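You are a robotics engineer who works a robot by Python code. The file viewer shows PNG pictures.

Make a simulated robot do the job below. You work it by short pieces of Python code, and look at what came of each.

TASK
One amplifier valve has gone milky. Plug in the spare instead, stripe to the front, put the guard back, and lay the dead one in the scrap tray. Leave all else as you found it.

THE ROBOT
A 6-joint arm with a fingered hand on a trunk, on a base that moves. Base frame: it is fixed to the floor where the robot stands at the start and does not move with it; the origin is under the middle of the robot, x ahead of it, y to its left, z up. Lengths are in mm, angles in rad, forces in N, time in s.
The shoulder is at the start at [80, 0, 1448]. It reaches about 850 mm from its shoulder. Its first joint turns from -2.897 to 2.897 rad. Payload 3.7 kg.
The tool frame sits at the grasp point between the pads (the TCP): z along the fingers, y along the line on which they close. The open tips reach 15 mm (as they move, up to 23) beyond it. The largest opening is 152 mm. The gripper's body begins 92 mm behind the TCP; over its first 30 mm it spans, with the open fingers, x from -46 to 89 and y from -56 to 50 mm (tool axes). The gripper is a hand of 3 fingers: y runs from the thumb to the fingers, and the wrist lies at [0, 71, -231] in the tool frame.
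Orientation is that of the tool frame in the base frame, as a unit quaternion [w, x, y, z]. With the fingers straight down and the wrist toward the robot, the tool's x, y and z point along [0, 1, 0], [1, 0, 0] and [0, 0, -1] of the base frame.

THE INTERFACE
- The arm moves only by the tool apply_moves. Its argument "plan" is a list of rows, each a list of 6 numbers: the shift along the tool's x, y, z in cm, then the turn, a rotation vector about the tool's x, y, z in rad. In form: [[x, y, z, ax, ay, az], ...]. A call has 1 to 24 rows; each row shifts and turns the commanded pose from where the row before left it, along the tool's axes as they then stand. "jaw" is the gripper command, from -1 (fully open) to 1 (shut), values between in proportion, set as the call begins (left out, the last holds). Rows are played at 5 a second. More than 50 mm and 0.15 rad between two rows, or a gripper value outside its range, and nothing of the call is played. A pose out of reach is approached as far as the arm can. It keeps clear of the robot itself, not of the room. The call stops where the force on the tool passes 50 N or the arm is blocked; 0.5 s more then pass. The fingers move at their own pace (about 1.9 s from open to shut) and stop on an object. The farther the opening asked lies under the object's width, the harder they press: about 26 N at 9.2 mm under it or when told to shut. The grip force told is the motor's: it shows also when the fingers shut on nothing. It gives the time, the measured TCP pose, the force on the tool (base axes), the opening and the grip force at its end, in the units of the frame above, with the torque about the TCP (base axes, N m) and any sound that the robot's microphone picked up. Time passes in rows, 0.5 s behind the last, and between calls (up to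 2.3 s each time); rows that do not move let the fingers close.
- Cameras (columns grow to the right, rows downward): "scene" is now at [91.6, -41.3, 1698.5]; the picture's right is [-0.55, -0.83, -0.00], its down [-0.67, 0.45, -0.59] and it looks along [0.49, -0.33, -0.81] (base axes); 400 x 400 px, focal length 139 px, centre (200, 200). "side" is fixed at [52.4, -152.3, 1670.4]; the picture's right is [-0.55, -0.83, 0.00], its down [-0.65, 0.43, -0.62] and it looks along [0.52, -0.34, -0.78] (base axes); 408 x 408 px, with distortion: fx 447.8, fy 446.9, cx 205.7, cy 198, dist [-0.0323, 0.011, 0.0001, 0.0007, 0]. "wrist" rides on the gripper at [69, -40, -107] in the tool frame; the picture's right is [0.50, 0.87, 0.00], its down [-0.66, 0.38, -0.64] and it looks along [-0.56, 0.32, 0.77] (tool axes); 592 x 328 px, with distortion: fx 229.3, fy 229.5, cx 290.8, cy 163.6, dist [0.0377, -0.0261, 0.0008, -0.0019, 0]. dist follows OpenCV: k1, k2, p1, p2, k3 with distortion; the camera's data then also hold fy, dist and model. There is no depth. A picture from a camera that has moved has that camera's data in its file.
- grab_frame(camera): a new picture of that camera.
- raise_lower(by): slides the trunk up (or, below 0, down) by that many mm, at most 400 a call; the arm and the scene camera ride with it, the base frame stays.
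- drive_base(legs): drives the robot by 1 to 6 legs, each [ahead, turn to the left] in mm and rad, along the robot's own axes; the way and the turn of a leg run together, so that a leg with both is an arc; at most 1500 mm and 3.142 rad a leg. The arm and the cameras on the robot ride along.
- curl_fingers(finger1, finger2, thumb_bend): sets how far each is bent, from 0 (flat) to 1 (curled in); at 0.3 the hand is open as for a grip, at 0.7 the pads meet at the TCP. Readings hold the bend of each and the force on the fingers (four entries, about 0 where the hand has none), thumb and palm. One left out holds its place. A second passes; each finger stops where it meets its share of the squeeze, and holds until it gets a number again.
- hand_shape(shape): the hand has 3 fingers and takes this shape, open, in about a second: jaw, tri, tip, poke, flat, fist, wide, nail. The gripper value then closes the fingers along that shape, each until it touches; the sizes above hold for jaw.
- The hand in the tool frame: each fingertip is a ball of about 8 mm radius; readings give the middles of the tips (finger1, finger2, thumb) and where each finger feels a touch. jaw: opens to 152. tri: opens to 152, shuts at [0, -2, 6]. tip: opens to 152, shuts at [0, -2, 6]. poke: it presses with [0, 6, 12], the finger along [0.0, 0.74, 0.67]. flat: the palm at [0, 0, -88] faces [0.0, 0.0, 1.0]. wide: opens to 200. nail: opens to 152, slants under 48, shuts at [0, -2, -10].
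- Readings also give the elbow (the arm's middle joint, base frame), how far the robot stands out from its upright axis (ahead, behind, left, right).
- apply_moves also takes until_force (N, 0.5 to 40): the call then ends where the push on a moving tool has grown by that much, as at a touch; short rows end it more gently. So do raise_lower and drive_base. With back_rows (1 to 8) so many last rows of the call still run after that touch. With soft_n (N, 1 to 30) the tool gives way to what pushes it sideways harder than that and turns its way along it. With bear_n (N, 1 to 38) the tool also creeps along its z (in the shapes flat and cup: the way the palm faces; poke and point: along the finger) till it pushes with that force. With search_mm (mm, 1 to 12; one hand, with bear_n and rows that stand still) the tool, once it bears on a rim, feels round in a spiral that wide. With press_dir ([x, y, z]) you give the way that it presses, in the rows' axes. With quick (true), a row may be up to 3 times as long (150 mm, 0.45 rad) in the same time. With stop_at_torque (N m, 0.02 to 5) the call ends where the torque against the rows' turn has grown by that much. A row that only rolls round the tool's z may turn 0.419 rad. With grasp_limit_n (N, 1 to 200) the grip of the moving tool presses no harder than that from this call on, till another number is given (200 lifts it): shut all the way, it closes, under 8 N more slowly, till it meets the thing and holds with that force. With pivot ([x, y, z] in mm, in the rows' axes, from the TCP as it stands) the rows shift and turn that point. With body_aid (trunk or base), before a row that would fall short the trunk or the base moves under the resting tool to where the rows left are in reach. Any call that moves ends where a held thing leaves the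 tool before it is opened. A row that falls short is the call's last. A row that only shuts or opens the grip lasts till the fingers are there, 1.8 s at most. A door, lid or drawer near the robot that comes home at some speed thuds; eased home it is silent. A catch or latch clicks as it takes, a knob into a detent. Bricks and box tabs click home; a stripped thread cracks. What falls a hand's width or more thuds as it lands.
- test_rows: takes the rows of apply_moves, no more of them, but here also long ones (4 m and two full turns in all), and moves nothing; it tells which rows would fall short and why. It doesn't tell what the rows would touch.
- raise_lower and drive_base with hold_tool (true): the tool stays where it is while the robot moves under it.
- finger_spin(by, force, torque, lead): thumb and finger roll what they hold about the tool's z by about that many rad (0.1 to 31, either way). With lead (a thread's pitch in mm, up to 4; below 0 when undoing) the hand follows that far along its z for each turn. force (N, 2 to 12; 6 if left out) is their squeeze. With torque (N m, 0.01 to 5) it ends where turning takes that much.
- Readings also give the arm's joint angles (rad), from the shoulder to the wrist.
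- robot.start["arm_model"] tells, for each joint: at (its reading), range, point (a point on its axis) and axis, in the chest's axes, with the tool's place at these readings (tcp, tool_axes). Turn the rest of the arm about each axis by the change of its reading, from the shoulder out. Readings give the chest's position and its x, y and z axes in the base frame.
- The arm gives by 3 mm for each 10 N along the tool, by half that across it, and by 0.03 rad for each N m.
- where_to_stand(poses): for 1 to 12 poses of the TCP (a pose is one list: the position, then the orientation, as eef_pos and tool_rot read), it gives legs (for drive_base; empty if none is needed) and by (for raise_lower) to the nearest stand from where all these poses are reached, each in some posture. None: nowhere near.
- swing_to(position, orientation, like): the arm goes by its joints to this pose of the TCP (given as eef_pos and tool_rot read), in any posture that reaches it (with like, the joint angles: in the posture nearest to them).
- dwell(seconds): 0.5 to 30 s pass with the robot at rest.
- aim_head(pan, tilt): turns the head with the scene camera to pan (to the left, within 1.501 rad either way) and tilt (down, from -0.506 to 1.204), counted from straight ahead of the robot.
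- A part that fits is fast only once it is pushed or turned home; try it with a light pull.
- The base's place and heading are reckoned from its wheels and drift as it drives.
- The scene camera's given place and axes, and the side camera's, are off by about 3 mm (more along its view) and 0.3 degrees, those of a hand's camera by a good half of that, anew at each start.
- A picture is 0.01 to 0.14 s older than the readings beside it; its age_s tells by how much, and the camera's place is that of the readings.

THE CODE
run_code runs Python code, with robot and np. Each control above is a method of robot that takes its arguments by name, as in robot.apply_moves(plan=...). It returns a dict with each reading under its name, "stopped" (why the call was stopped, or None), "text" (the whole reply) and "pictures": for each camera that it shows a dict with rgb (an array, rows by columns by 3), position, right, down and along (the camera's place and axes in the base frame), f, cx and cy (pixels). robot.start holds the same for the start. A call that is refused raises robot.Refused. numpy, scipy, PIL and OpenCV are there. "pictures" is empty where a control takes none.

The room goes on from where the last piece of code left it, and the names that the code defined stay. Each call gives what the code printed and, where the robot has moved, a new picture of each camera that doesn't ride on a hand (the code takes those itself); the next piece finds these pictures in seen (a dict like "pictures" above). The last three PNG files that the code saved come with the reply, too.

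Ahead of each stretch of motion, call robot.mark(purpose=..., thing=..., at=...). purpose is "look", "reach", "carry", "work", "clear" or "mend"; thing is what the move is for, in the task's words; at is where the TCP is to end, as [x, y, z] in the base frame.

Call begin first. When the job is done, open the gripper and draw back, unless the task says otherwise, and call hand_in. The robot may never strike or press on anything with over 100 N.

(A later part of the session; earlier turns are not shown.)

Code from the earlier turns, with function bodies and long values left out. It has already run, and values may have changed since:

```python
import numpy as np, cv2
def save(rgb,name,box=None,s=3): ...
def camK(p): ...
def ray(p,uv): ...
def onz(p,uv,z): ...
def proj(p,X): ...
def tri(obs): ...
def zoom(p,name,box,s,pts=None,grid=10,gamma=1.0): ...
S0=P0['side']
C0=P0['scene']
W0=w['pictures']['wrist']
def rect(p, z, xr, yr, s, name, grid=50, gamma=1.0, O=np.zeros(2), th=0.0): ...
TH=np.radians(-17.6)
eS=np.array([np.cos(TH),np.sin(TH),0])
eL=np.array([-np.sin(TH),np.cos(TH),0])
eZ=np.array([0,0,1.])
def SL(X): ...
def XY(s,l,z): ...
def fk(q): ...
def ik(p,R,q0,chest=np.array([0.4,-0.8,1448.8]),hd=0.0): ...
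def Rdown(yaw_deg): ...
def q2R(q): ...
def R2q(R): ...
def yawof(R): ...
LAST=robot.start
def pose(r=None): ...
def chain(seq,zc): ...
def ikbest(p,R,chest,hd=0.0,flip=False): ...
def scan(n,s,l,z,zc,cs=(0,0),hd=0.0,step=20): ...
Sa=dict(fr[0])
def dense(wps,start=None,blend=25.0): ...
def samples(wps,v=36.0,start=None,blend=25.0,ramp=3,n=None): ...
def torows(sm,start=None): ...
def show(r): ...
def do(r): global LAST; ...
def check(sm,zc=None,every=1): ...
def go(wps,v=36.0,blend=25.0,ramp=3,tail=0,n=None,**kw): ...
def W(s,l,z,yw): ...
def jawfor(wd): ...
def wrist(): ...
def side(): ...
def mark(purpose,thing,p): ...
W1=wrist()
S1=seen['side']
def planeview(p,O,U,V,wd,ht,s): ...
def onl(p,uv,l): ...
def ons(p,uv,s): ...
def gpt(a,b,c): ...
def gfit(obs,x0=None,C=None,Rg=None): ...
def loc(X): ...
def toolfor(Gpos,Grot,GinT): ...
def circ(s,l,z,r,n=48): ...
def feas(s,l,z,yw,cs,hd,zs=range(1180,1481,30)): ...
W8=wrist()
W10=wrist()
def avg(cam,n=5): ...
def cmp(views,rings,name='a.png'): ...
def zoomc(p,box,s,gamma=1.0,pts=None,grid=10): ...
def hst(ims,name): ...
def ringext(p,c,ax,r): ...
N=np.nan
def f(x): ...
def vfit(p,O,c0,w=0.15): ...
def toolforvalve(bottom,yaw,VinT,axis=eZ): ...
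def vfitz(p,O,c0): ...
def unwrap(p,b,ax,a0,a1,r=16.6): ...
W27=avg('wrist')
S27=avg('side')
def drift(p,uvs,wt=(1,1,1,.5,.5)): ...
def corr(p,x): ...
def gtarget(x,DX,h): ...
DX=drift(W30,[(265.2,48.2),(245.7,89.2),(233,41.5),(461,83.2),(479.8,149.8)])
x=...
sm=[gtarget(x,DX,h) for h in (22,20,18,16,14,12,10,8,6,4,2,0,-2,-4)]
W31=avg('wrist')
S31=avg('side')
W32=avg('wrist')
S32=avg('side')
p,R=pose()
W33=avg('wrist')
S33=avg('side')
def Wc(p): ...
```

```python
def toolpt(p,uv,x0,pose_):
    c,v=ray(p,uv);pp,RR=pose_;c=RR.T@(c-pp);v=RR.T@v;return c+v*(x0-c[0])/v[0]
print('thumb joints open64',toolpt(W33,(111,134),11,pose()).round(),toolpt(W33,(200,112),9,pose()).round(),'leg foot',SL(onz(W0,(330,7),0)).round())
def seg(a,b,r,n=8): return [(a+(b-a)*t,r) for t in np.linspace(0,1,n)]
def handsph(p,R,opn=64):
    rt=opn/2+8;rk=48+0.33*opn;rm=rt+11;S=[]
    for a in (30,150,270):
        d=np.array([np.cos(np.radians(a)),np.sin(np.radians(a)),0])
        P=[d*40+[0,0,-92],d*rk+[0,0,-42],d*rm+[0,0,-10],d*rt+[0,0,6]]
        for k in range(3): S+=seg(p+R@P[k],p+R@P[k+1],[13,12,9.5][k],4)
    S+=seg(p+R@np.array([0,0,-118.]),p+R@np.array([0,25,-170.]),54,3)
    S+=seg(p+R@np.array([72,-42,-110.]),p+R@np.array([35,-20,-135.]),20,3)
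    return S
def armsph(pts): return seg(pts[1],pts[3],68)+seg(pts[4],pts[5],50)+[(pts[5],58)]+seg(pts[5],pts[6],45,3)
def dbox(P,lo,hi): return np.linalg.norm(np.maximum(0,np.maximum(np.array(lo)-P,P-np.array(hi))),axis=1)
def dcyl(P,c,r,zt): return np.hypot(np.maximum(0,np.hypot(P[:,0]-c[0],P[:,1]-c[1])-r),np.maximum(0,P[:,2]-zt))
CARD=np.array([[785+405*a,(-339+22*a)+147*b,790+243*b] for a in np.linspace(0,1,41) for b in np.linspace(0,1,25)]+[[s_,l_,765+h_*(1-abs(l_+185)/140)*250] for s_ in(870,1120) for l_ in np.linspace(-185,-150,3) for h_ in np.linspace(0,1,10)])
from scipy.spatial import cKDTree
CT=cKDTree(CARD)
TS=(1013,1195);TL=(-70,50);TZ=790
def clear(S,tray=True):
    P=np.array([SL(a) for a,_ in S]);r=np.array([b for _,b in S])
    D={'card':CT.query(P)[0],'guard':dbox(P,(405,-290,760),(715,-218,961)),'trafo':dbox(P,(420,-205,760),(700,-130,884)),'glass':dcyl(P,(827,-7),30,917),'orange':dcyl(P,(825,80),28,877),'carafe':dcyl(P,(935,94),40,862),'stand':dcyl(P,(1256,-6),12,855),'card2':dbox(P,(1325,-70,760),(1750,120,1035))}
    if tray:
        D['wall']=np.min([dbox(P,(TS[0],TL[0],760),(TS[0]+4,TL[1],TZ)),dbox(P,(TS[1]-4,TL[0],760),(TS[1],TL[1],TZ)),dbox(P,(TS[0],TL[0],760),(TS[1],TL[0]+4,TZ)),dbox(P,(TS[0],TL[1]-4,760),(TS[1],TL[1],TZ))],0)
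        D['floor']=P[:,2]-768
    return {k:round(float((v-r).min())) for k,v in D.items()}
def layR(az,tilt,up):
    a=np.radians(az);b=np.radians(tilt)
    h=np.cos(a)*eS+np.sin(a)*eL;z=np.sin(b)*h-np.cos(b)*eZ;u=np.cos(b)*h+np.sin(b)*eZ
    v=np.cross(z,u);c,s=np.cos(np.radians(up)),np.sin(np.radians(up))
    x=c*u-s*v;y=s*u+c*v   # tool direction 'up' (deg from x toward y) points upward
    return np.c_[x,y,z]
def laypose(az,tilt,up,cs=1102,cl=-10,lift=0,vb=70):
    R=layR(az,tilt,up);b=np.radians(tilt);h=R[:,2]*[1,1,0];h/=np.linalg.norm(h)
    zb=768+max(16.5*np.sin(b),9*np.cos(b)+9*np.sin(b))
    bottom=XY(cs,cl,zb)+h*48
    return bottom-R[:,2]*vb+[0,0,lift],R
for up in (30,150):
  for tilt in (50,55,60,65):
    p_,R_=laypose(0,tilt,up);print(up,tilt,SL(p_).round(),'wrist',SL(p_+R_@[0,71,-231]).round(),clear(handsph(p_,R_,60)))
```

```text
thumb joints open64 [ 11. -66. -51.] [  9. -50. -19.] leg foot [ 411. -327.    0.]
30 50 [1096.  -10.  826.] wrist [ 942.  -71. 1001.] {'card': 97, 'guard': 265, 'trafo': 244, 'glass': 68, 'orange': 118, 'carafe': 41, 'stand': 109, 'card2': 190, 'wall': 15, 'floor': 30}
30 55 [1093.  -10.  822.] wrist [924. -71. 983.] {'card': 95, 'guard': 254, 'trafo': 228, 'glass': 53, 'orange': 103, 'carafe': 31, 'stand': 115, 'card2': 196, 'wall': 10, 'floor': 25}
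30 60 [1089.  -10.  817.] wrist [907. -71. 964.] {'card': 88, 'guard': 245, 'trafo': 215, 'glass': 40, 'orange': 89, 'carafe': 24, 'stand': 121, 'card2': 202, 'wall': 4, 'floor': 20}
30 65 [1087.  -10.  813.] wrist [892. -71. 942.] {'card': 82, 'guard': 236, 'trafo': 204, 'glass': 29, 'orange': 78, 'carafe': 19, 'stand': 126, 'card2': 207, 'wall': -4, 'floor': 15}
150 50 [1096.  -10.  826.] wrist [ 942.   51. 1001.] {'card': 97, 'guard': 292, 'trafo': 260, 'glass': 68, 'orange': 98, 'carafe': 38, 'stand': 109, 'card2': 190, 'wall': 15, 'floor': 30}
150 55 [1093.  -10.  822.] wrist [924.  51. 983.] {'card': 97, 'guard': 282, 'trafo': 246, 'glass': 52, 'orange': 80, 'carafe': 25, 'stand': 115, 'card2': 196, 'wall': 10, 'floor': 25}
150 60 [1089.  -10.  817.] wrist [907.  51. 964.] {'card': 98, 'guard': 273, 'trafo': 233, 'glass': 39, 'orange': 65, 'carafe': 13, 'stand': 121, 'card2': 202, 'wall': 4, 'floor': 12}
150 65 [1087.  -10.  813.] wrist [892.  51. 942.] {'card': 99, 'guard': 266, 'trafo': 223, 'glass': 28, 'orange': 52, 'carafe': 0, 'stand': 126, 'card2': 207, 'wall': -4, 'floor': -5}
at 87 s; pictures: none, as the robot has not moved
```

```python
import itertools,time
res=[];t0=time.time()
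for az,up in [(0,30),(-15,30),(0,150),(10,150)]:
  p_,R_=laypose(az,56,up,cs=1115)
  for (sb,lb,hd) in [(700,-500,60),(720,-470,70),(780,-470,75),(850,-480,80),(720,-530,65),(850,-540,80)]:
    for zc in (1280,1330,1380,1430):
        ch=XY(sb,lb,zc);h=TH+np.radians(hd)
        q,e,pts=ikbest(p_,R_,ch,h)
        if e>0.5: continue
        c=clear(armsph(pts),False)
        q2,e2,_=ik(p_+[0,0,200],R_,q,ch,h)
        res.append((az,up,sb,lb,hd,zc,q.round(2),min(c.values()),min(c,key=c.get),c['card'],round(e2,1),q2[5].round(2)))
for r_ in res: print(r_)
print(time.time()-t0)
```

```text
1.3))
(0, 30, 720, -470, 70, 1280, array([ 0.17,  0.22,  0.  ,  1.57, -0.14, -1.  ,  1.82]), -39, 'card', -39, np.float64(0.0), np.float64(-1.69))
(0, 30, 720, -470, 70, 1330, array([ 0.17,  0.23,  0.  ,  1.38, -0.16, -0.81,  1.85]), -49, 'card', -49, np.float64(0.0), np.float64(-1.53))
(0, 30, 720, -470, 70, 1380, array([ 0.17,  0.26,  0.  ,  1.13, -0.2 , -0.61,  1.91]), -44, 'card', -44, np.float64(0.0), np.float64(-1.36))
(0, 30, 720, -470, 70, 1430, array([ 0.17,  0.35,  0.  ,  0.78, -0.34, -0.35,  2.07]), -38, 'card', -38, np.float64(0.0), np.float64(-1.18))
(0, 30, 780, -470, 75, 1280, array([ 0.13,  0.15,  0.  ,  1.67, -0.24, -1.05,  1.96]), -36, 'card', -36, np.float64(0.0), np.float64(-1.76))
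(0, 30, 780, -470, 75, 1330, array([ 0.13,  0.15,  0.  ,  1.49, -0.27, -0.87,  2.01]), -42, 'card', -42, np.float64(0.0), np.float64(-1.58))
(0, 30, 780, -470, 75, 1380, array([ 0.13,  0.17,  0.  ,  1.26, -0.34, -0.68,  2.1 ]), -44, 'card', -44, np.float64(0.0), np.float64(-1.41))
(0, 30, 780, -470, 75, 1430, array([ 0.13,  0.25,  0.  ,  0.95, -0.48, -0.46,  2.28]), -40, 'card', -40, np.float64(0.0), np.float64(-1.23))
(0, 30, 850, -480, 80, 1280, array([ 0.03,  0.12,  0.  ,  1.71, -0.38, -1.12,  2.14]), -42, 'card', -42, np.float64(0.0), np.float64(-1.8))
(0, 30, 850, -480, 80, 1330, array([ 0.03,  0.11,  0.  ,  1.53, -0.42, -0.94,  2.23]), -43, 'card', -43, np.float64(0.0), np.float64(-1.63))
(0, 30, 850, -480, 80, 1380, array([ 0.03,  0.14,  0.  ,  1.3 , -0.5 , -0.76,  2.35]), -38, 'card', -38, np.float64(0.0), np.float64(-1.46))
(0, 30, 850, -480, 80, 1430, array([ 0.03,  0.21,  0.  ,  1.01, -0.66, -0.57,  2.55]), -46, 'card', -46, np.float64(0.0), np.float64(-1.29))
(0, 30, 720, -530, 65, 1280, array([ 0.  ,  0.39,  0.  ,  1.32, -0.22, -0.93,  1.94]), -43, 'card', -43, np.float64(0.0), np.float64(-1.58))
(0, 30, 720, -530, 65, 1330, array([ 0.  ,  0.41,  0.  ,  1.1 , -0.27, -0.74,  2.  ]), -44, 'card', -44, np.float64(0.0), np.float64(-1.44))
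(0, 30, 720, -530, 65, 1380, array([-0.  ,  0.48,  0.  ,  0.78, -0.38, -0.5 ,  2.14]), -39, 'card', -39, np.float64(0.0), np.float64(-1.28))
(0, 30, 850, -540, 80, 1280, array([ 0.  ,  0.29,  0.  ,  1.47, -0.41, -1.06,  2.21]), -44, 'card', -44, np.float64(0.0), np.float64(-1.7))
(0, 30, 850, -540, 80, 1330, array([ 0.  ,  0.3 ,  0.  ,  1.27, -0.47, -0.89,  2.31]), -44, 'card', -44, np.float64(0.0), np.float64(-1.55))
(0, 30, 850, -540, 80, 1380, array([ 0.  ,  0.35,  0.  ,  1.  , -0.57, -0.7 ,  2.46]), -42, 'card', -42, np.float64(0.0), np.float64(-1.39))
(0, 30, 850, -540, 80, 1430, array([ 0.  ,  0.49,  0.  ,  0.54, -0.92, -0.46,  2.86]), -36, 'card', -36, np.float64(0.0), np.float64(-1.23))
(-15, 30, 700, -500, 60, 1280, array([-0.1 ,  0.46,  0.  ,  1.2 , -0.45, -0.98,  2.27]), -38, 'card', -38, np.float64(0.0), np.float64(-1.58))
(-15, 30, 700, -500, 60, 1330, array([-0.1 ,  0.49,  0.  ,  0.95, -0.53, -0.79,  2.4 ]), -32, 'card', -32, np.float64(0.0), np.float64(-1.45))
(-15, 30, 700, -500, 60, 1380, array([-0.1 ,  0.61,  0.  ,  0.52, -0.78, -0.54,  2.71]), -22, 'card', -22, np.float64(0.0), np.float64(-1.3))
(-15, 30, 720, -470, 70, 1280, array([ 0.09,  0.34,  0.  ,  1.39, -0.41, -1.04,  2.22]), -39, 'card', -39, np.float64(0.0), np.float64(-1.66))
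(-15, 30, 720, -470, 70, 1330, array([ 0.09,  0.36,  0.  ,  1.18, -0.48, -0.86,  2.32]), -36, 'card', -36, np.float64(0.0), np.float64(-1.52))
(-15, 30, 720, -470, 70, 1380, array([ 0.09,  0.41,  0.  ,  0.89, -0.6 , -0.66,  2.49]), -36, 'card', -36, np.float64(0.0), np.float64(-1.36))
(-15, 30, 780, -470, 75, 1280, array([ 0.06,  0.28,  0.  ,  1.49, -0.49, -1.12,  2.32]), -38, 'card', -38, np.float64(0.0), np.float64(-1.74))
(-15, 30, 780, -470, 75, 1330, array([ 0.06,  0.28,  0.  ,  1.3 , -0.54, -0.96,  2.43]), -42, 'card', -42, np.float64(0.0), np.float64(-1.59))
(-15, 30, 780, -470, 75, 1380, array([ 0.06,  0.32,  0.  ,  1.04, -0.65, -0.77,  2.59]), -47, 'card', -47, np.float64(0.0), np.float64(-1.44))
(-15, 30, 780, -470, 75, 1430, array([ 0.06,  0.45,  0.  ,  0.61,  2.22,  0.56, -0.21]), -13, 'card', -13, np.float64(61.3), np.float64(0.96))
(-15, 30, 850, -480, 80, 1280, array([-0.02,  0.26,  0.  ,  1.52, -0.58, -1.21,  2.46]), -24, 'card', -24, np.float64(0.0), np.float64(-1.8))
(-15, 30, 850, -480, 80, 1330, array([-0.02,  0.26,  0.  ,  1.33, -0.63, -1.05,  2.58]), -30, 'card', -30, np.float64(0.0), np.float64(-1.66))
(-15, 30, 850, -480, 80, 1380, array([-0.02,  0.3 ,  0.  ,  1.08,  2.42,  0.89, -0.4 ]), -46, 'card', -46, np.float64(107.5), np.float64(0.96))
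(-15, 30, 720, -530, 65, 1280, array([-0.06,  0.54,  0.  ,  1.07, -0.5 , -0.95,  2.36]), -39, 'card', -39, np.float64(0.0), np.float64(-1.55))
(-15, 30, 720, -530, 65, 1330, array([-0.06,  0.58,  0.  ,  0.79, -0.61, -0.75,  2.52]), -40, 'card', -40, np.float64(0.0), np.float64(-1.42))
(-15, 30, 850, -540, 80, 1280, array([-0.04,  0.45,  0.  ,  1.23, -0.61, -1.13,  2.55]), -22, 'card', -22, np.float64(0.0), np.float64(-1.69))
(-15, 30, 850, -540, 80, 1330, array([-0.04,  0.47,  0.  ,  0.99, -0.69, -0.97,  2.7 ]), -41, 'card', -41, np.float64(0.0), np.float64(-1.56))
(-15, 30, 850, -540, 80, 1380, array([-0.04,  0.58,  0.  ,  0.6 , -0.86, -0.76,  2.96]), -34, 'card', -34, np.float64(0.0), np.float64(-1.43))
(0, 150, 700, -500, 60, 1280, array([-0.14,  0.81,  0.  ,  0.54, -0.7 , -1.76,  0.46]), -29, 'card', -29, np.float64(58.7), np.float64(-1.92))
(0, 150, 720, -470, 70, 1280, array([ 0.05,  0.6 ,  0.  ,  0.95, -0.74, -1.9 ,  0.31]), -60, 'card', -60, np.float64(87.4), np.float64(-2.01))
(0, 150, 720, -470, 70, 1330, array([ 0.05,  0.68,  0.  ,  0.6 , -0.69, -1.7 ,  0.49]), -11, 'card', -11, np.float64(64.9), np.float64(-2.01))
(0, 150, 780, -470, 75, 1330, array([ 0.03,  0.56,  0.  ,  0.83, -0.67, -1.85,  0.5 ]), -40, 'card', -40, np.float64(92.3), np.float64(-2.01))
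(0, 150, 850, -480, 80, 1330, array([-0.02,  0.54,  0.  ,  0.88, -0.61, -1.95,  0.6 ]), -43, 'card', -43, np.float64(95.4), np.float64(-2.01))
(0, 150, 850, -540, 80, 1280, array([-0.04,  0.79,  0.  ,  0.58, -0.59, -1.92,  0.64]), -34, 'card', -34, np.float64(62.8), np.float64(-2.01))
(10, 150, 700, -500, 60, 1280, array([-0.13,  0.62,  0.  ,  0.93, -0.77, -1.78,  0.19]), -46, 'card', -46, np.float64(53.3), np.float64(-2.01))
(10, 150, 700, -500, 60, 1330, array([-0.13,  0.71,  0.  ,  0.55, -0.75, -1.57,  0.38]), -7, 'card', -7, np.float64(31.4), np.float64(-2.01))
(10, 150, 720, -470, 70, 1280, array([ 0.06,  0.47,  0.  ,  1.18, -0.79, -1.85,  0.09]), -58, 'card', -58, np.float64(62.4), np.float64(-2.01))
(10, 150, 720, -470, 70, 1330, array([ 0.06,  0.5 ,  0.  ,  0.94, -0.76, -1.69,  0.25]), -38, 'card', -38, np.float64(41.5), np.float64(-2.01))
(10, 150, 720, -470, 70, 1380, array([ 0.06,  0.64,  0.  ,  0.47, -0.76, -1.45,  0.48]), 15, 'card', 15, np.float64(18.0), np.float64(-2.01))
(10, 150, 780, -470, 75, 1280, array([ 0.03,  0.4 ,  0.  ,  1.3 , -0.79, -1.96,  0.14]), -56, 'card', -56, np.float64(87.3), np.float64(-2.01))
(10, 150, 780, -470, 75, 1330, array([ 0.03,  0.42,  0.  ,  1.08, -0.74, -1.81,  0.29]), -33, 'card', -33, np.float64(67.0), np.float64(-2.01))
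(10, 150, 780, -470, 75, 1380, array([ 0.03,  0.5 ,  0.  ,  0.74, -0.72, -1.62,  0.46]), -5, 'card', -5, np.float64(43.9), np.float64(-2.01))
(10, 150, 850, -480, 80, 1330, array([-0.03,  0.4 ,  0.  ,  1.11, -0.7 , -1.92,  0.4 ]), -26, 'card', -26, np.float64(95.4), np.float64(-2.01))
(10, 150, 850, -480, 80, 1380, array([-0.03,  0.47,  0.  ,  0.8 , -0.66, -1.73,  0.56]), -13, 'card', -13, np.float64(72.1), np.float64(-2.01))
(10, 150, 720, -530, 65, 1280, array([-0.09,  0.72,  0.  ,  0.73, -0.75, -1.74,  0.29]), -33, 'card', -33, np.float64(53.3), np.float64(-2.01))
(10, 150, 850, -540, 80, 1280, array([-0.05,  0.61,  0.  ,  0.95, -0.71, -1.96,  0.38]), -29, 'card', -29, np.float64(105.8), np.float64(-2.01))
(10, 150, 850, -540, 80, 1330, array([-0.05,  0.69,  0.  ,  0.59, -0.66, -1.75,  0.56]), -15, 'card', -15, np.float64(76.0), np.float64(-1.92))
24.009772300720215
at 87 s; pictures: none, as the robot has not moved
```

```python
print('card2 base',[SL(onz(S0,uv,766)).round() for uv in [(23.3,103),(84,90.5),(17.5,36),(70.5,27)]],'gusset',SL(onz(S0,(26,86),768)).round())
for z in (1000,1034): print('card2 top near',SL(onz(S0,(9.5,24.5),z)).round())
print('card1 base far',SL(onz(S0,(106.5,110.5),766)).round(),SL(onz(S0,(166.5,95.5),775)).round(),'brown',SL(onz(S0,(118,72),790)).round(),'pole',SL(onz(S0,(101,37),795)).round(),'table far',SL(onz(S0,(143,11.5),765)).round())
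A2=SL(onz(S0,(9.5,24.5),1034));B2=SL(onz(S0,(84,90.5),775));print(A2,B2)
CARD2=np.array([B2+(A2-B2)*b+[400*a,0,0] for a in np.linspace(0,1,30) for b in np.linspace(0,1,25)]);CT2=cKDTree(CARD2)
CARD=np.array([[785+(415-10*b)*a,(-339+22*a)+147*b,780+254*b] for a in np.linspace(0,1,41) for b in np.linspace(0,1,25)]+[[s_,-150-35*h_,765+h_*250] for s_ in(870,1120) for h_ in np.linspace(0,1,20)]);CT=cKDTree(CARD)
def clear(S,tray=True):
    P=np.array([SL(a) for a,_ in S]);r=np.array([b for _,b in S])
    D={'card':CT.query(P)[0],'guard':dbox(P,(405,-290,760),(715,-218,961)),'glass':dcyl(P,(827,-7),30,917),'carafe':dcyl(P,(935,94),40,862),'stand':dcyl(P,(1258,-6),10,857),'card2':CT2.query(P)[0],'pole':dcyl(P,(1600,-230),60,1500)}
    if tray:
        D['wall']=np.min([dbox(P,(TS[0],TL[0],760),(TS[0]+4,TL[1],TZ)),dbox(P,(TS[1]-4,TL[0],760),(TS[1],TL[1],TZ)),dbox(P,(TS[0],TL[0],760),(TS[1],TL[0]+4,TZ)),dbox(P,(TS[0],TL[1]-4,760),(TS[1],TL[1],TZ))],0)
    D['floor']=P[:,2]-768
    return {k:round(float((v-r).min())) for k,v in D.items()}
for az,up,cs in itertools.product((140,150,160,170),(30,),(1090,1105)):
    p_,R_=laypose(az,56,up,cs=cs);print(az,up,cs,SL(p_).round(),'wrist',SL(p_+R_@[0,71,-231]).round(),clear(handsph(p_,R_,60)))
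    for (sb,lb,hd,zc) in [(1300,-660,90,1250),(1400,-660,90,1250),(1300,-660,90,1180),(1400,-660,90,1180),(1400,-560,90,1330)]:
        ch=XY(sb,lb,zc);h=TH+np.radians(hd)
        q,e,pts=ikbest(p_,R_,ch,h)
        c=clear(armsph(pts),False);q2,e2,_=ik(p_+[0,0,120],R_,q,ch,h)
        print('    ',sb,lb,zc,q.round(2),round(e,1),{k:c[k] for k in('card','card2','stand')},round(e2,1))
```

```text
card2 base [array([1314.,  120.,  766.]), array([1324.,  -71.,  766.]), array([1716.,  132.,  766.]), array([1723.,  -62.,  766.])] gusset [1398.  109.  768.]
card2 top near [1365.   86. 1000.]
card2 top near [1301.   75. 1034.]
card1 base far [1205. -127.  766.] [1214. -319.  775.] brown [1357. -190.  790.] pole [1572. -163.  795.] table far [1759. -346.  765.]
[1300.636   74.791 1034.   ] [1311.415  -71.391  775.   ]
140 30 1090 [1098.  -16.  821.] wrist [1269.  -80.  979.] {'card': 38, 'guard': 382, 'glass': 211, 'carafe': 121, 'stand': 49, 'card2': 73, 'pole': 298, 'wall': 4, 'floor': 24}
     1300 -660 1250 [-0.06  0.67  0.    0.95  0.8  -1.69  0.  ] 0.0 {'card': 34, 'card2': 56, 'stand': 65} 0.0
     1400 -660 1250 [-0.26  0.74  0.    0.8   0.8  -1.5   0.08] 0.0 {'card': 54, 'card2': 56, 'stand': 65} 0.0
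     1300 -660 1180 [-0.06  0.68  0.    1.19  0.84 -1.86  0.19] 0.0 {'card': 34, 'card2': 56, 'stand': 65} 19.6
     1400 -660 1180 [-0.26  0.73  0.    1.08  0.81 -1.69  0.28] 0.0 {'card': 57, 'card2': 56, 'stand': 65} 0.0
     1400 -560 1330 [-0.32  0.39  0.    1.13  0.8  -1.44  0.11] 0.0 {'card': 59, 'card2': 56, 'stand': 65} 0.0
140 30 1105 [1113.  -16.  821.] wrist [1284.  -80.  979.] {'card': 35, 'guard': 396, 'glass': 226, 'carafe': 134, 'stand': 41, 'card2': 63, 'pole': 284, 'wall': 4, 'floor': 24}
     1300 -660 1250 [-0.03  0.66  0.    0.95  0.8  -1.71 -0.02] 0.0 {'card': 45, 'card2': 52, 'stand': 61} 0.0
     1400 -660 1250 [-0.23  0.72  0.    0.83  0.8  -1.53  0.08] 0.0 {'card': 66, 'card2': 52, 'stand': 61} 0.0
     1300 -660 1180 [-0.03  0.67  0.    1.2   0.84 -1.89  0.18] 0.0 {'card': 44, 'card2': 52, 'stand': 61} 25.2
     1400 -660 1180 [-0.23  0.72  0.    1.11  0.81 -1.72  0.27] 0.0 {'card': 69, 'card2': 52, 'stand': 61} 0.0
     1400 -560 1330 [-0.28  0.37  0.    1.16  0.8  -1.47  0.09] 0.0 {'card': 71, 'card2': 52, 'stand': 61} 0.0
150 30 1090 [1099.  -15.  821.] wrist [1278.  -48.  979.] {'card': 39, 'guard': 400, 'glass': 210, 'carafe': 121, 'stand': 31, 'card2': 51, 'pole': 296, 'wall': 4, 'floor': 24}
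     1300 -660 1250 [-0.04  0.84  0.    0.59  0.76 -1.7  -0.26] 0.0 {'card': 43, 'card2': 26, 'stand': 47} 6.6
     1400 -660 1250 [-0.23  1.01  0.    0.23  0.8  -1.43 -0.27] 2.0 {'card': 64, 'card2': 28, 'stand': 49} 0.0
     1300 -660 1180 [-0.04  0.8   0.    0.95  0.82 -1.92 -0.04] 0.0 {'card': 42, 'card2': 26, 'stand': 47} 38.1
     1400 -660 1180 [-0.23  0.86  0.    0.82  0.81 -1.75  0.04] 0.0 {'card': 69, 'card2': 26, 'stand': 47} 0.0
     1400 -560 1330 [-0.27  0.5   0.    0.94  0.8  -1.54 -0.09] 0.0 {'card': 72, 'card2': 26, 'stand': 47} 0.0
150 30 1105 [1114.  -15.  821.] wrist [1293.  -48.  979.] {'card': 41, 'guard': 414, 'glass': 225, 'carafe': 134, 'stand': 23, 'card2': 40, 'pole': 282, 'wall': 4, 'floor': 24}
     1300 -660 1250 [-0.01  0.84  0.    0.6   0.75 -1.72 -0.28] 0.0 {'card': 53, 'card2': 23, 'stand': 44} 11.8
     1400 -660 1250 [-0.2   0.98  0.    0.31  0.79 -1.48 -0.26] 0.0 {'card': 77, 'card2': 23, 'stand': 44} 0.0
     1300 -660 1180 [-0.01  0.8   0.    0.95  0.81 -1.95 -0.05] 0.0 {'card': 52, 'card2': 23, 'stand': 44} 43.6
     1400 -660 1180 [-0.2   0.85  0.    0.85  0.81 -1.78  0.04] 0.0 {'card': 80, 'card2': 23, 'stand': 44} 2.6
     1400 -560 1330 [-0.24  0.48  0.    0.97  0.8  -1.58 -0.11] 0.0 {'card': 83, 'card2': 23, 'stand': 44} 0.0
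160 30 1090 [1099.  -13.  821.] wrist [1282.  -14.  979.] {'card': 48, 'guard': 406, 'glass': 208, 'carafe': 121, 'stand': 16, 'card2': 33, 'pole': 300, 'wall': 5, 'floor': 24}
     1300 -660 1250 [-0.04  1.02  0.    0.23  0.69 -1.65 -0.51] 16.0 {'card': 45, 'card2': 17, 'stand': 47} 7.7
     1400 -660 1250 [-0.21  1.03  0.    0.23  0.75 -1.53 -0.38] 25.1 {'card': 69, 'card2': 26, 'stand': 53} 0.0
     1300 -660 1180 [-0.03  1.    0.    0.54  0.73 -1.9  -0.33] 0.0 {'card': 46, 'card2': -2, 'stand': 34} 27.5
     1400 -660 1180 [-0.21  1.13  0.    0.23  0.75 -1.65 -0.32] 3.6 {'card': 73, 'card2': 2, 'stand': 36} 3.1
     1400 -560 1330 [-0.25  0.66  0.    0.64  0.76 -1.58 -0.33] 0.0 {'card': 79, 'card2': -2, 'stand': 34} 0.0
160 30 1105 [1114.  -13.  821.] wrist [1297.  -14.  979.] {'card': 54, 'guard': 420, 'glass': 223, 'carafe': 134, 'stand': 9, 'card2': 20, 'pole': 287, 'wall': 5, 'floor': 24}
     1300 -660 1250 [-0.01  1.02  0.    0.23  0.67 -1.67 -0.53] 15.8 {'card': 56, 'card2': 13, 'stand': 45} 10.3
     1400 -660 1250 [-0.19  1.02  0.    0.23  0.74 -1.55 -0.4 ] 22.9 {'card': 81, 'card2': 21, 'stand': 50} 0.0
     1300 -660 1180 [-0.01  0.99  0.    0.54  0.72 -1.92 -0.35] 0.0 {'card': 56, 'card2': -7, 'stand': 32} 28.0
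     1400 -660 1180 [-0.18  1.13  0.    0.23  0.74 -1.67 -0.34] 1.4 {'card': 84, 'card2': -5, 'stand': 33} 9.1
     1400 -560 1330 [-0.22  0.64  0.    0.69  0.75 -1.62 -0.34] 0.0 {'card': 89, 'card2': -7, 'stand': 32} 0.0
170 30 1090 [1100.  -12.  821.] wrist [1280.   19.  979.] {'card': 63, 'guard': 407, 'glass': 208, 'carafe': 122, 'stand': 7, 'card2': 20, 'pole': 310, 'wall': 6, 'floor': 24}
     1300 -660 1250 [-0.04  1.04  0.    0.23  0.61 -1.72 -0.62] 39.7 {'card': 44, 'card2': 18, 'stand': 54} 8.3
     1400 -660 1250 [-0.21  1.04  0.    0.23  0.68 -1.61 -0.48] 48.7 {'card': 71, 'card2': 26, 'stand': 60} 17.3
     1300 -660 1180 [-0.04  1.14  0.    0.23  0.63 -1.85 -0.57] 19.4 {'card': 45, 'card2': -6, 'stand': 38} 0.0
     1400 -660 1180 [-0.2   1.15  0.    0.23  0.69 -1.73 -0.43] 28.3 {'card': 74, 'card2': 2, 'stand': 42} 7.0
     1400 -560 1330 [-0.24  0.87  0.    0.23  0.69 -1.53 -0.59] 11.7 {'card': 82, 'card2': -15, 'stand': 36} 1.7
170 30 1105 [1115.  -12.  821.] wrist [1295.   19.  979.] {'card': 70, 'guard': 420, 'glass': 223, 'carafe': 135, 'stand': -2, 'card2': 6, 'pole': 297, 'wall': 6, 'floor': 24}
     1300 -660 1250 [-0.01  1.04  0.    0.23  0.6  -1.73 -0.64] 39.4 {'card': 54, 'card2': 15, 'stand': 53} 8.1
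     1400 -660 1250 [-0.18  1.04  0.    0.23  0.67 -1.63 -0.5 ] 46.5 {'card': 82, 'card2': 22, 'stand': 57} 15.1
     1300 -660 1180 [-0.01  1.14  0.    0.23  0.62 -1.86 -0.59] 19.1 {'card': 55, 'card2': -11, 'stand': 37} 0.0
     1400 -660 1180 [-0.18  1.15  0.    0.23  0.69 -1.75 -0.45] 26.1 {'card': 85, 'card2': -4, 'stand': 40} 4.8
     1400 -560 1330 [-0.21  0.86  0.    0.23  0.68 -1.54 -0.61] 9.5 {'card': 93, 'card2': -23, 'stand': 34} 8.3
at 87 s; pictures: none, as the robot has not moved
```

```python
p,R=pose()
wp=[(p+[0,0,55],R),W(683.5,101,1012,148)]
sm=samples(wp,v=38,blend=35);check(sm,every=3);check([W(684,101,849,148)],zc=1378)
mark('reach','dead valve',XY(684,101,849))
r=go(wp,v=38,blend=35)
r=do(robot.raise_lower(by=-96))
W34=avg('wrist');S34=avg('side')
zoom(W34,'a.png',(245,35,335,150),9,gamma=0.8)
hst([zoomc(S34,(160,170,260,345),6,0.7),zoomc(Sa,(160,170,260,345),6,0.7)],'b.png')
```

```text
0 [ 565. -237.  970.] 92 [-0.07  0.44  0.    1.34 -0.65 -1.52 -1.97] 0.0 elb [ 312.  -86. 1180.]
3 [ 584. -183. 1013.] 101 [-0.19  0.44  0.    1.5  -0.64 -1.63 -2.09] 0.0 elb [ 319.  -65. 1181.]
6 [ 621.  -76. 1012.] 119 [-0.42  0.47  0.    1.45 -0.62 -1.56 -2.14] 0.0 elb [ 330.  -24. 1186.]
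9 [ 659.   30. 1012.] 136 [-0.61  0.58  0.    1.26 -0.58 -1.44 -2.18] 0.0 elb [ 353.   18. 1207.]
12 [ 684.  101. 1012.] 148 [-0.72  0.69  0.    1.04 -0.55 -1.3  -2.21] 0.0 elb [ 375.   50. 1235.]
0 [684. 101. 849.] 148 [-0.72  0.73  0.    0.71 -0.62 -1.05 -2.04] 0.0 elb [ 384.   53. 1148.]
t 90.2 stop None | SL [ 682.3  100.4 1010.6] yaw 147.9 tilt 0.4 | F [0.4, 0.7, 0.1] T [0.02, 0.01, -0.01] w 63.5 g 0.1
   q [-0.724, 0.689, 0.0, 1.047, -0.559, -1.302, -2.208] chest [65.2, -23.7, 1474.5] tips [[35.3, 19.0, 5.9], [-34.0, 19.6, 5.8], [-0.5, -39.9, 5.9]] ff [0.0, 0.0, 0.0, 0.0, 0.0, 0.1]
    {"joints allow a turn about the tool's z of": [0.698, -0.698]}
t 92.0 stop None | SL [681.7 101.6 914.5] yaw 148.4 tilt 0.4 | F [0.3, -0.4, 0.2] T [-0.02, 0.01, -0.01] w 63.5 g 0.1
   q [-0.723, 0.688, 0.0, 1.047, -0.555, -1.295, -2.215] chest [66.4, -24.4, 1379.6] tips [[35.3, 19.0, 5.9], [-34.0, 19.6, 5.8], [-0.5, -39.9, 5.9]] ff [0.1, 0.0, 0.0, 0.0, 0.0, 0.0]
at 92 s; pictures: scene, side, a.png, t.png, b.png
```

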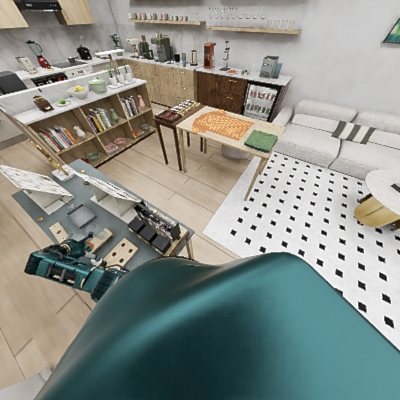

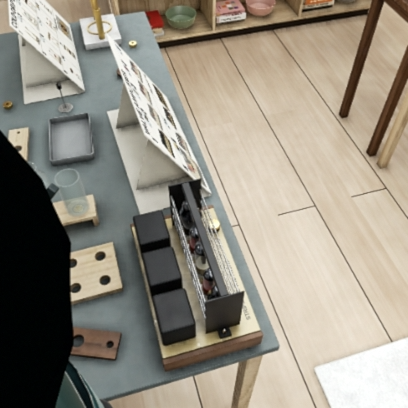

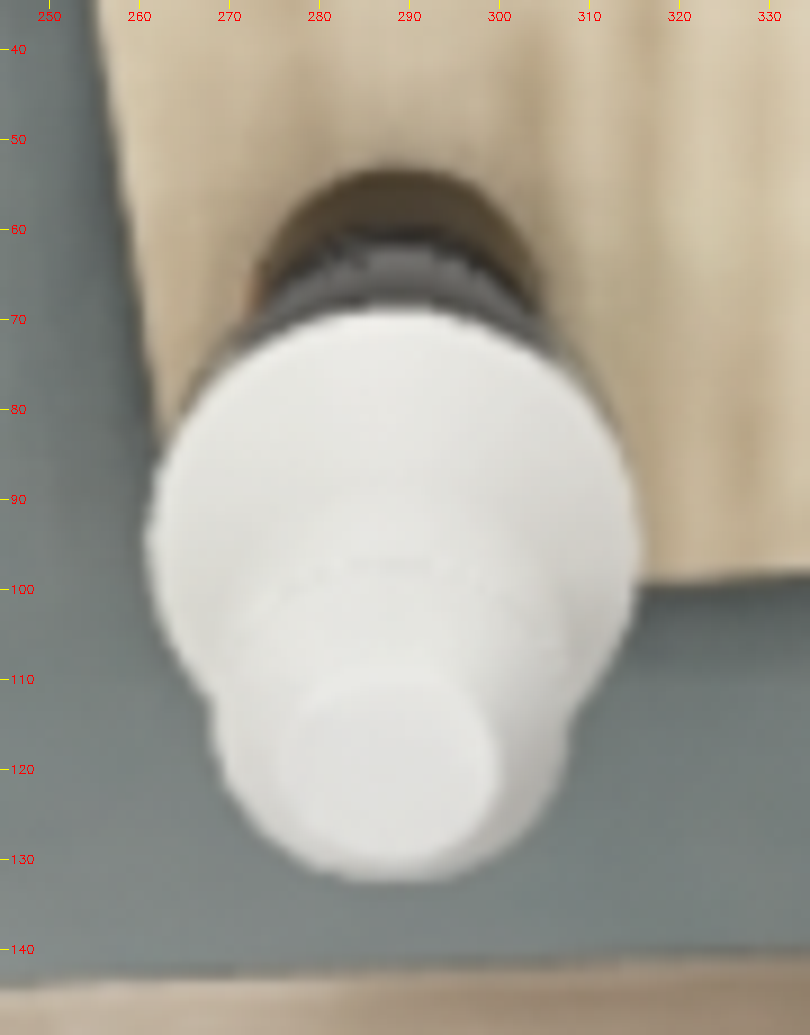

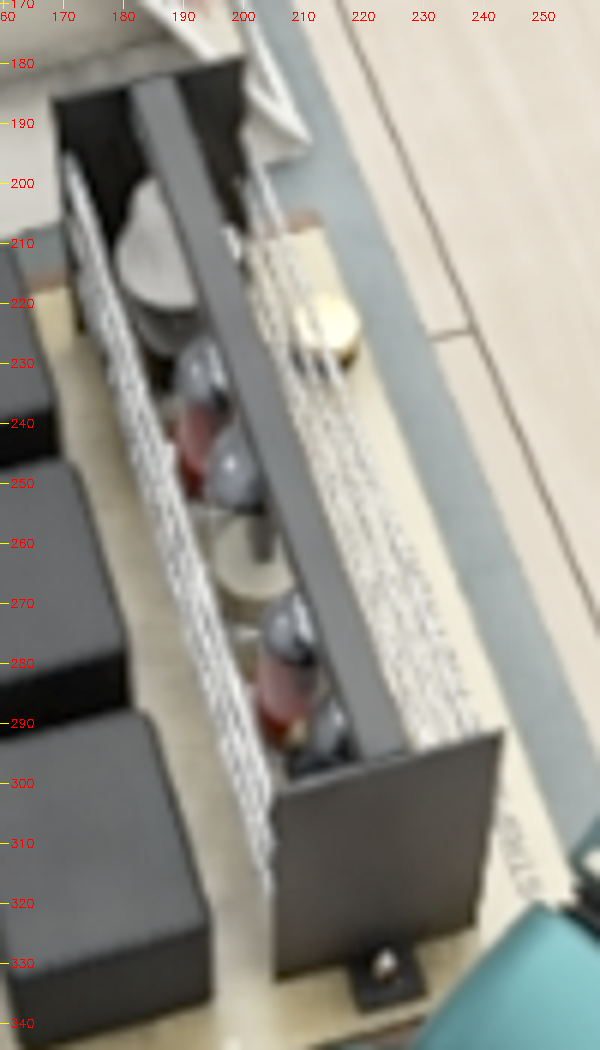

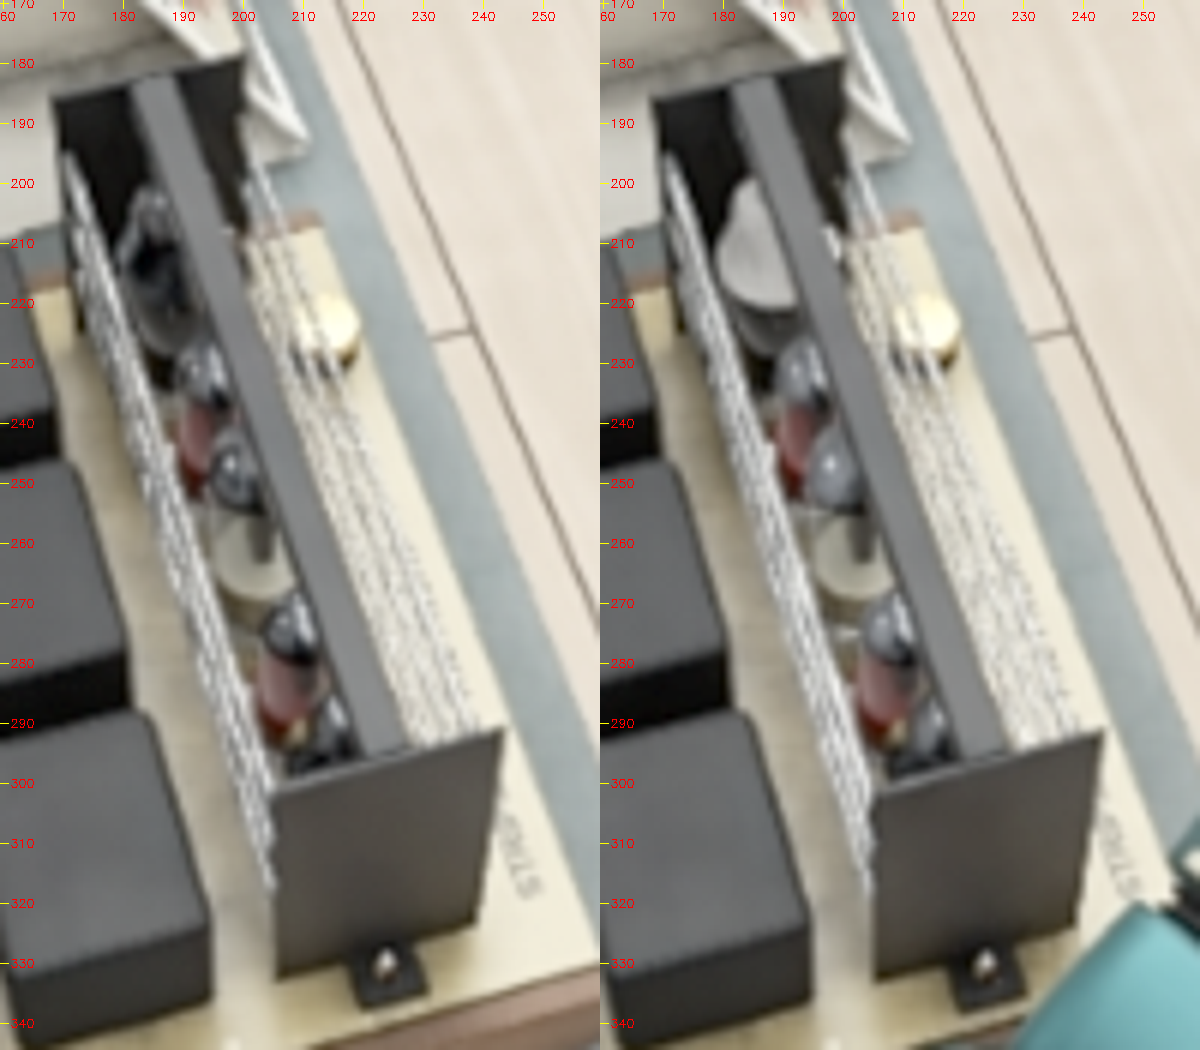

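```python
O34=np.array([[N,N,53,N],[N,N,61.3,N],[260.7,315.8,68.5,N],[268,307.5,96.5,N],[276.5,300,108.5,N]])
b34=vfitz(W34,O34,[684,100,779])
Rn=Rdown(148);tgp=b34+[0,0,67]-Rn@np.array([1.5,-1.5,0]);print(SL(tgp))
r=go([(tgp,Rn)],v=22,ramp=2)
W35=avg('wrist')
zoom(W35,'a.png',(0,0,592,328),2.6,grid=20,gamma=0.8)
```

```text
[684.8  98.3] [-0.6 -0.3  0.8 -0.6  0.2  0.7 -0.2 -0.1 -0.3 -0.4  0.4]
[684.291 100.352 846.   ]
t 93.3 stop None | SL [684.6 100.  845. ] yaw 147.9 tilt 0.3 | F [-0.1, 0.1, 0.7] T [0.0, 0.02, -0.01] w 63.5 g 0.1
   q [-0.714, 0.735, 0.0, 0.688, -0.62, -1.033, -2.026] chest [66.8, -24.4, 1379.6] tips [[35.3, 19.0, 5.9], [-34.0, 19.6, 5.8], [-0.5, -39.9, 5.9]] ff [0.0, 0.1, 0.0, 0.0, 0.1, 0.0]
    {"joints allow a turn about the tool's z of": [0.175, -0.698]}
at 93 s; pictures: scene, side, a.png
```

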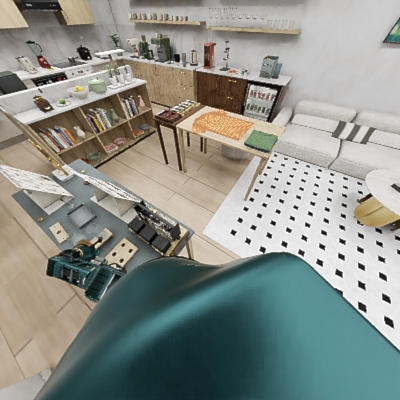

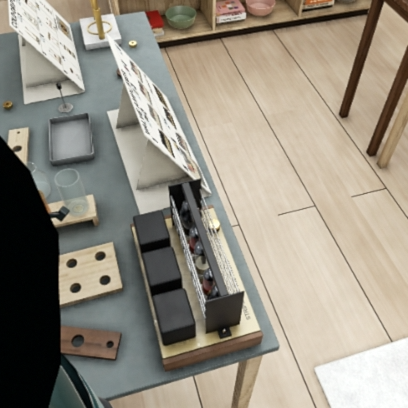

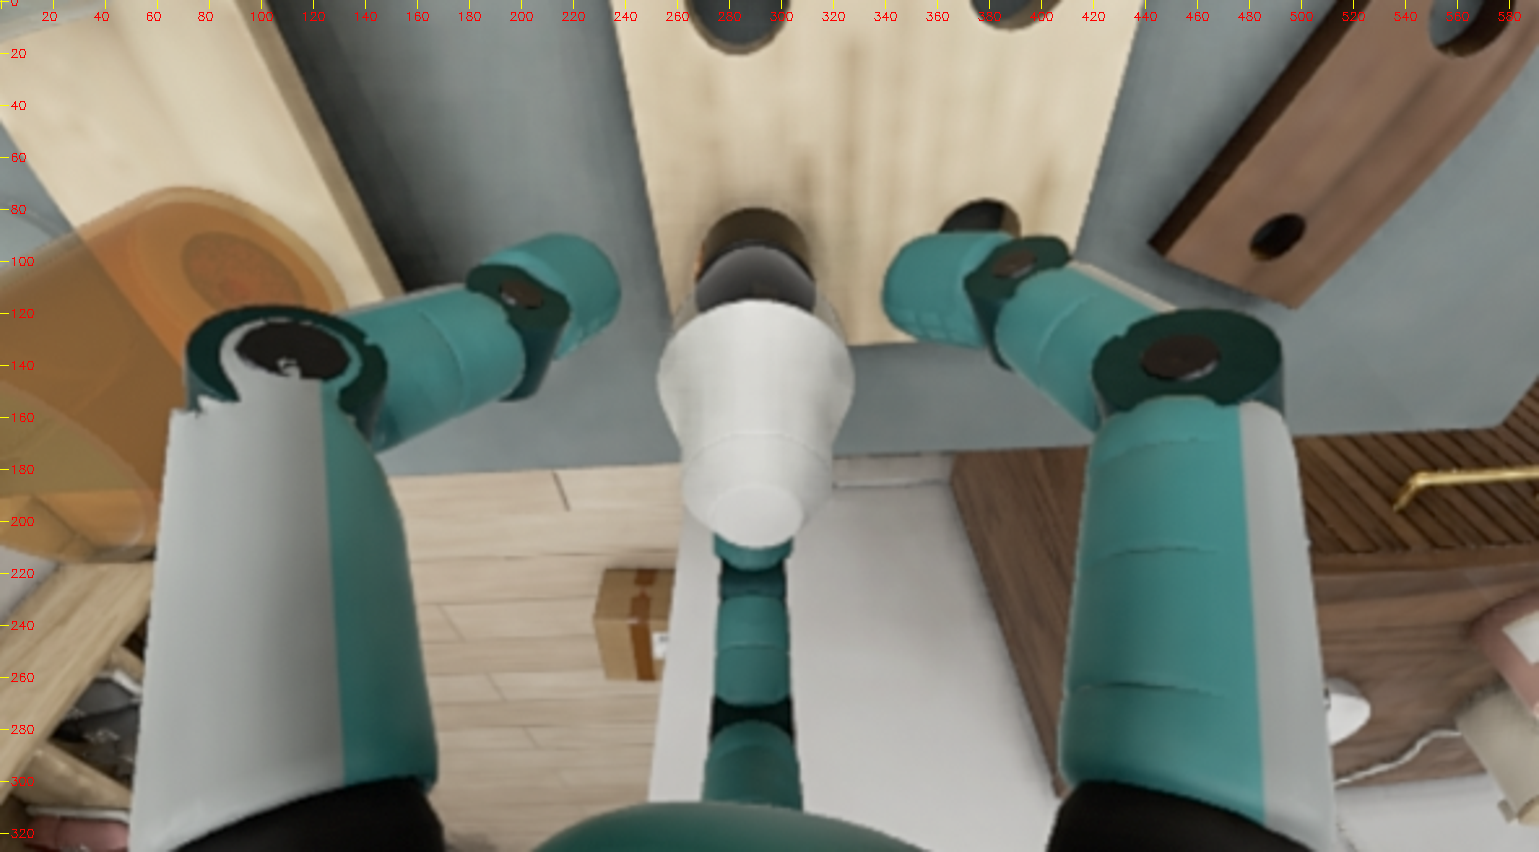

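```python
r=do(robot.apply_moves(plan=[[0.]*6]*3,jaw=1.0,grasp_limit_n=20))
mark('carry','dead valve',XY(1110,-16,822))
r=do(robot.raise_lower(by=96))
W36=avg('wrist');hst([zoomc(W36,(240,60,340,225),7,0.9)],'a.png')
p,R=pose()
hd0=np.degrees(LAST['robot x, y, heading'][2]-TH);c0=SL(LAST['chest position']);print(hd0,c0)
u=np.array([np.cos(np.radians(hd0)),np.sin(np.radians(hd0))])
cp=c0[:2]+440*u;print(cp)
wp=[(p+XY(-40,-20,100),Rdown(145)),W(cp[0],cp[1],1090,hd0+140)]
sm=samples(wp,v=38,blend=80);check(sm,every=2)
for z in (1100,1200,1300): print(z,SL(onz(C0,(170.5,97),z)).round())
zoom(seen['scene'],'b.png',(0,90,160,250),6)
```

```text
t 95.3 stop None | SL [684.6 100.3 845.3] yaw 147.9 tilt 0.3 | F [-0.2, 0.0, 0.0] T [-0.01, -0.02, 0.02] w 39.6 g 14.3
   q [-0.716, 0.735, 0.0, 0.689, -0.62, -1.035, -2.025] chest [66.7, -24.5, 1379.6] tips [[23.6, 13.8, 6.3], [-24.0, 14.0, 6.0], [0.0, -26.5, 5.8]] ff [13.7, 13.6, 0.0, 0.0, 13.1, 0.1]
    {'mean force': [0.15, 0.12, 0.04], 'touch': [[18.9, 10.2, 4.6], [-19.2, 12.0, 6.0], [1.6, -19.6, 4.3]], "joints allow a turn about the tool's z of": [0.175, -0.698]}
t 97.0 stop None | SL [684.2 100.1 942. ] yaw 147.8 tilt 0.3 | F [-0.2, -0.3, -0.8] T [-0.02, 0.03, 0.02] w 39.5 g 19.6
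   q [-0.716, 0.731, 0.0, 0.702, -0.618, -1.042, -2.03] chest [65.0, -23.3, 1474.6] tips [[24.0, 14.5, 4.6], [-23.4, 14.2, 4.2], [0.0, -25.5, 5.4]] ff [17.3, 17.0, 0.0, 0.0, 16.6, 0.0]
    {'touch': [[18.6, 11.3, 4.1], [-18.8, 12.2, 6.7], [1.1, -19.8, 5.0]]}
-21.533017407435228 [  69.003   -2.555 1474.6  ]
[ 478.293 -164.052]
0 [680.  98. 953.] 148 [-0.71  0.69  0.    0.82 -0.59 -1.11 -2.08] 0.0 elb [ 375.   49. 1235.]
2 [ 657.   86. 1009.] 146 [-0.71  0.59  0.    1.23 -0.55 -1.38 -2.23] 0.0 elb [ 350.   39. 1210.]
4 [ 622.   48. 1047.] 141 [-0.66  0.49  0.    1.55 -0.55 -1.59 -2.33] 0.0 elb [ 328.   22. 1190.]
6 [ 581.  -12. 1060.] 135 [-0.55  0.38  0.    1.8  -0.56 -1.71 -2.39] 0.0 elb [ 300.   -4. 1171.]
8 [ 540.  -73. 1072.] 128 [-0.42  0.29  0.    1.99 -0.56 -1.79 -2.46] 0.0 elb [ 275.  -26. 1158.]
10 [ 499. -134. 1084.] 122 [-0.24  0.24  0.    2.14 -0.54 -1.84 -2.55] 0.0 elb [ 256.  -47. 1151.]
12 [ 478. -164. 1090.] 118 [-0.15  0.22  0.    2.19 -0.53 -1.86 -2.59] 0.0 elb [ 249.  -56. 1149.]
1100 [2055. -215. 1100.]
1200 [1728. -181. 1200.]
1300 [1401. -147. 1300.]
at 97 s; pictures: scene, side, t.png, a.png, b.png
```

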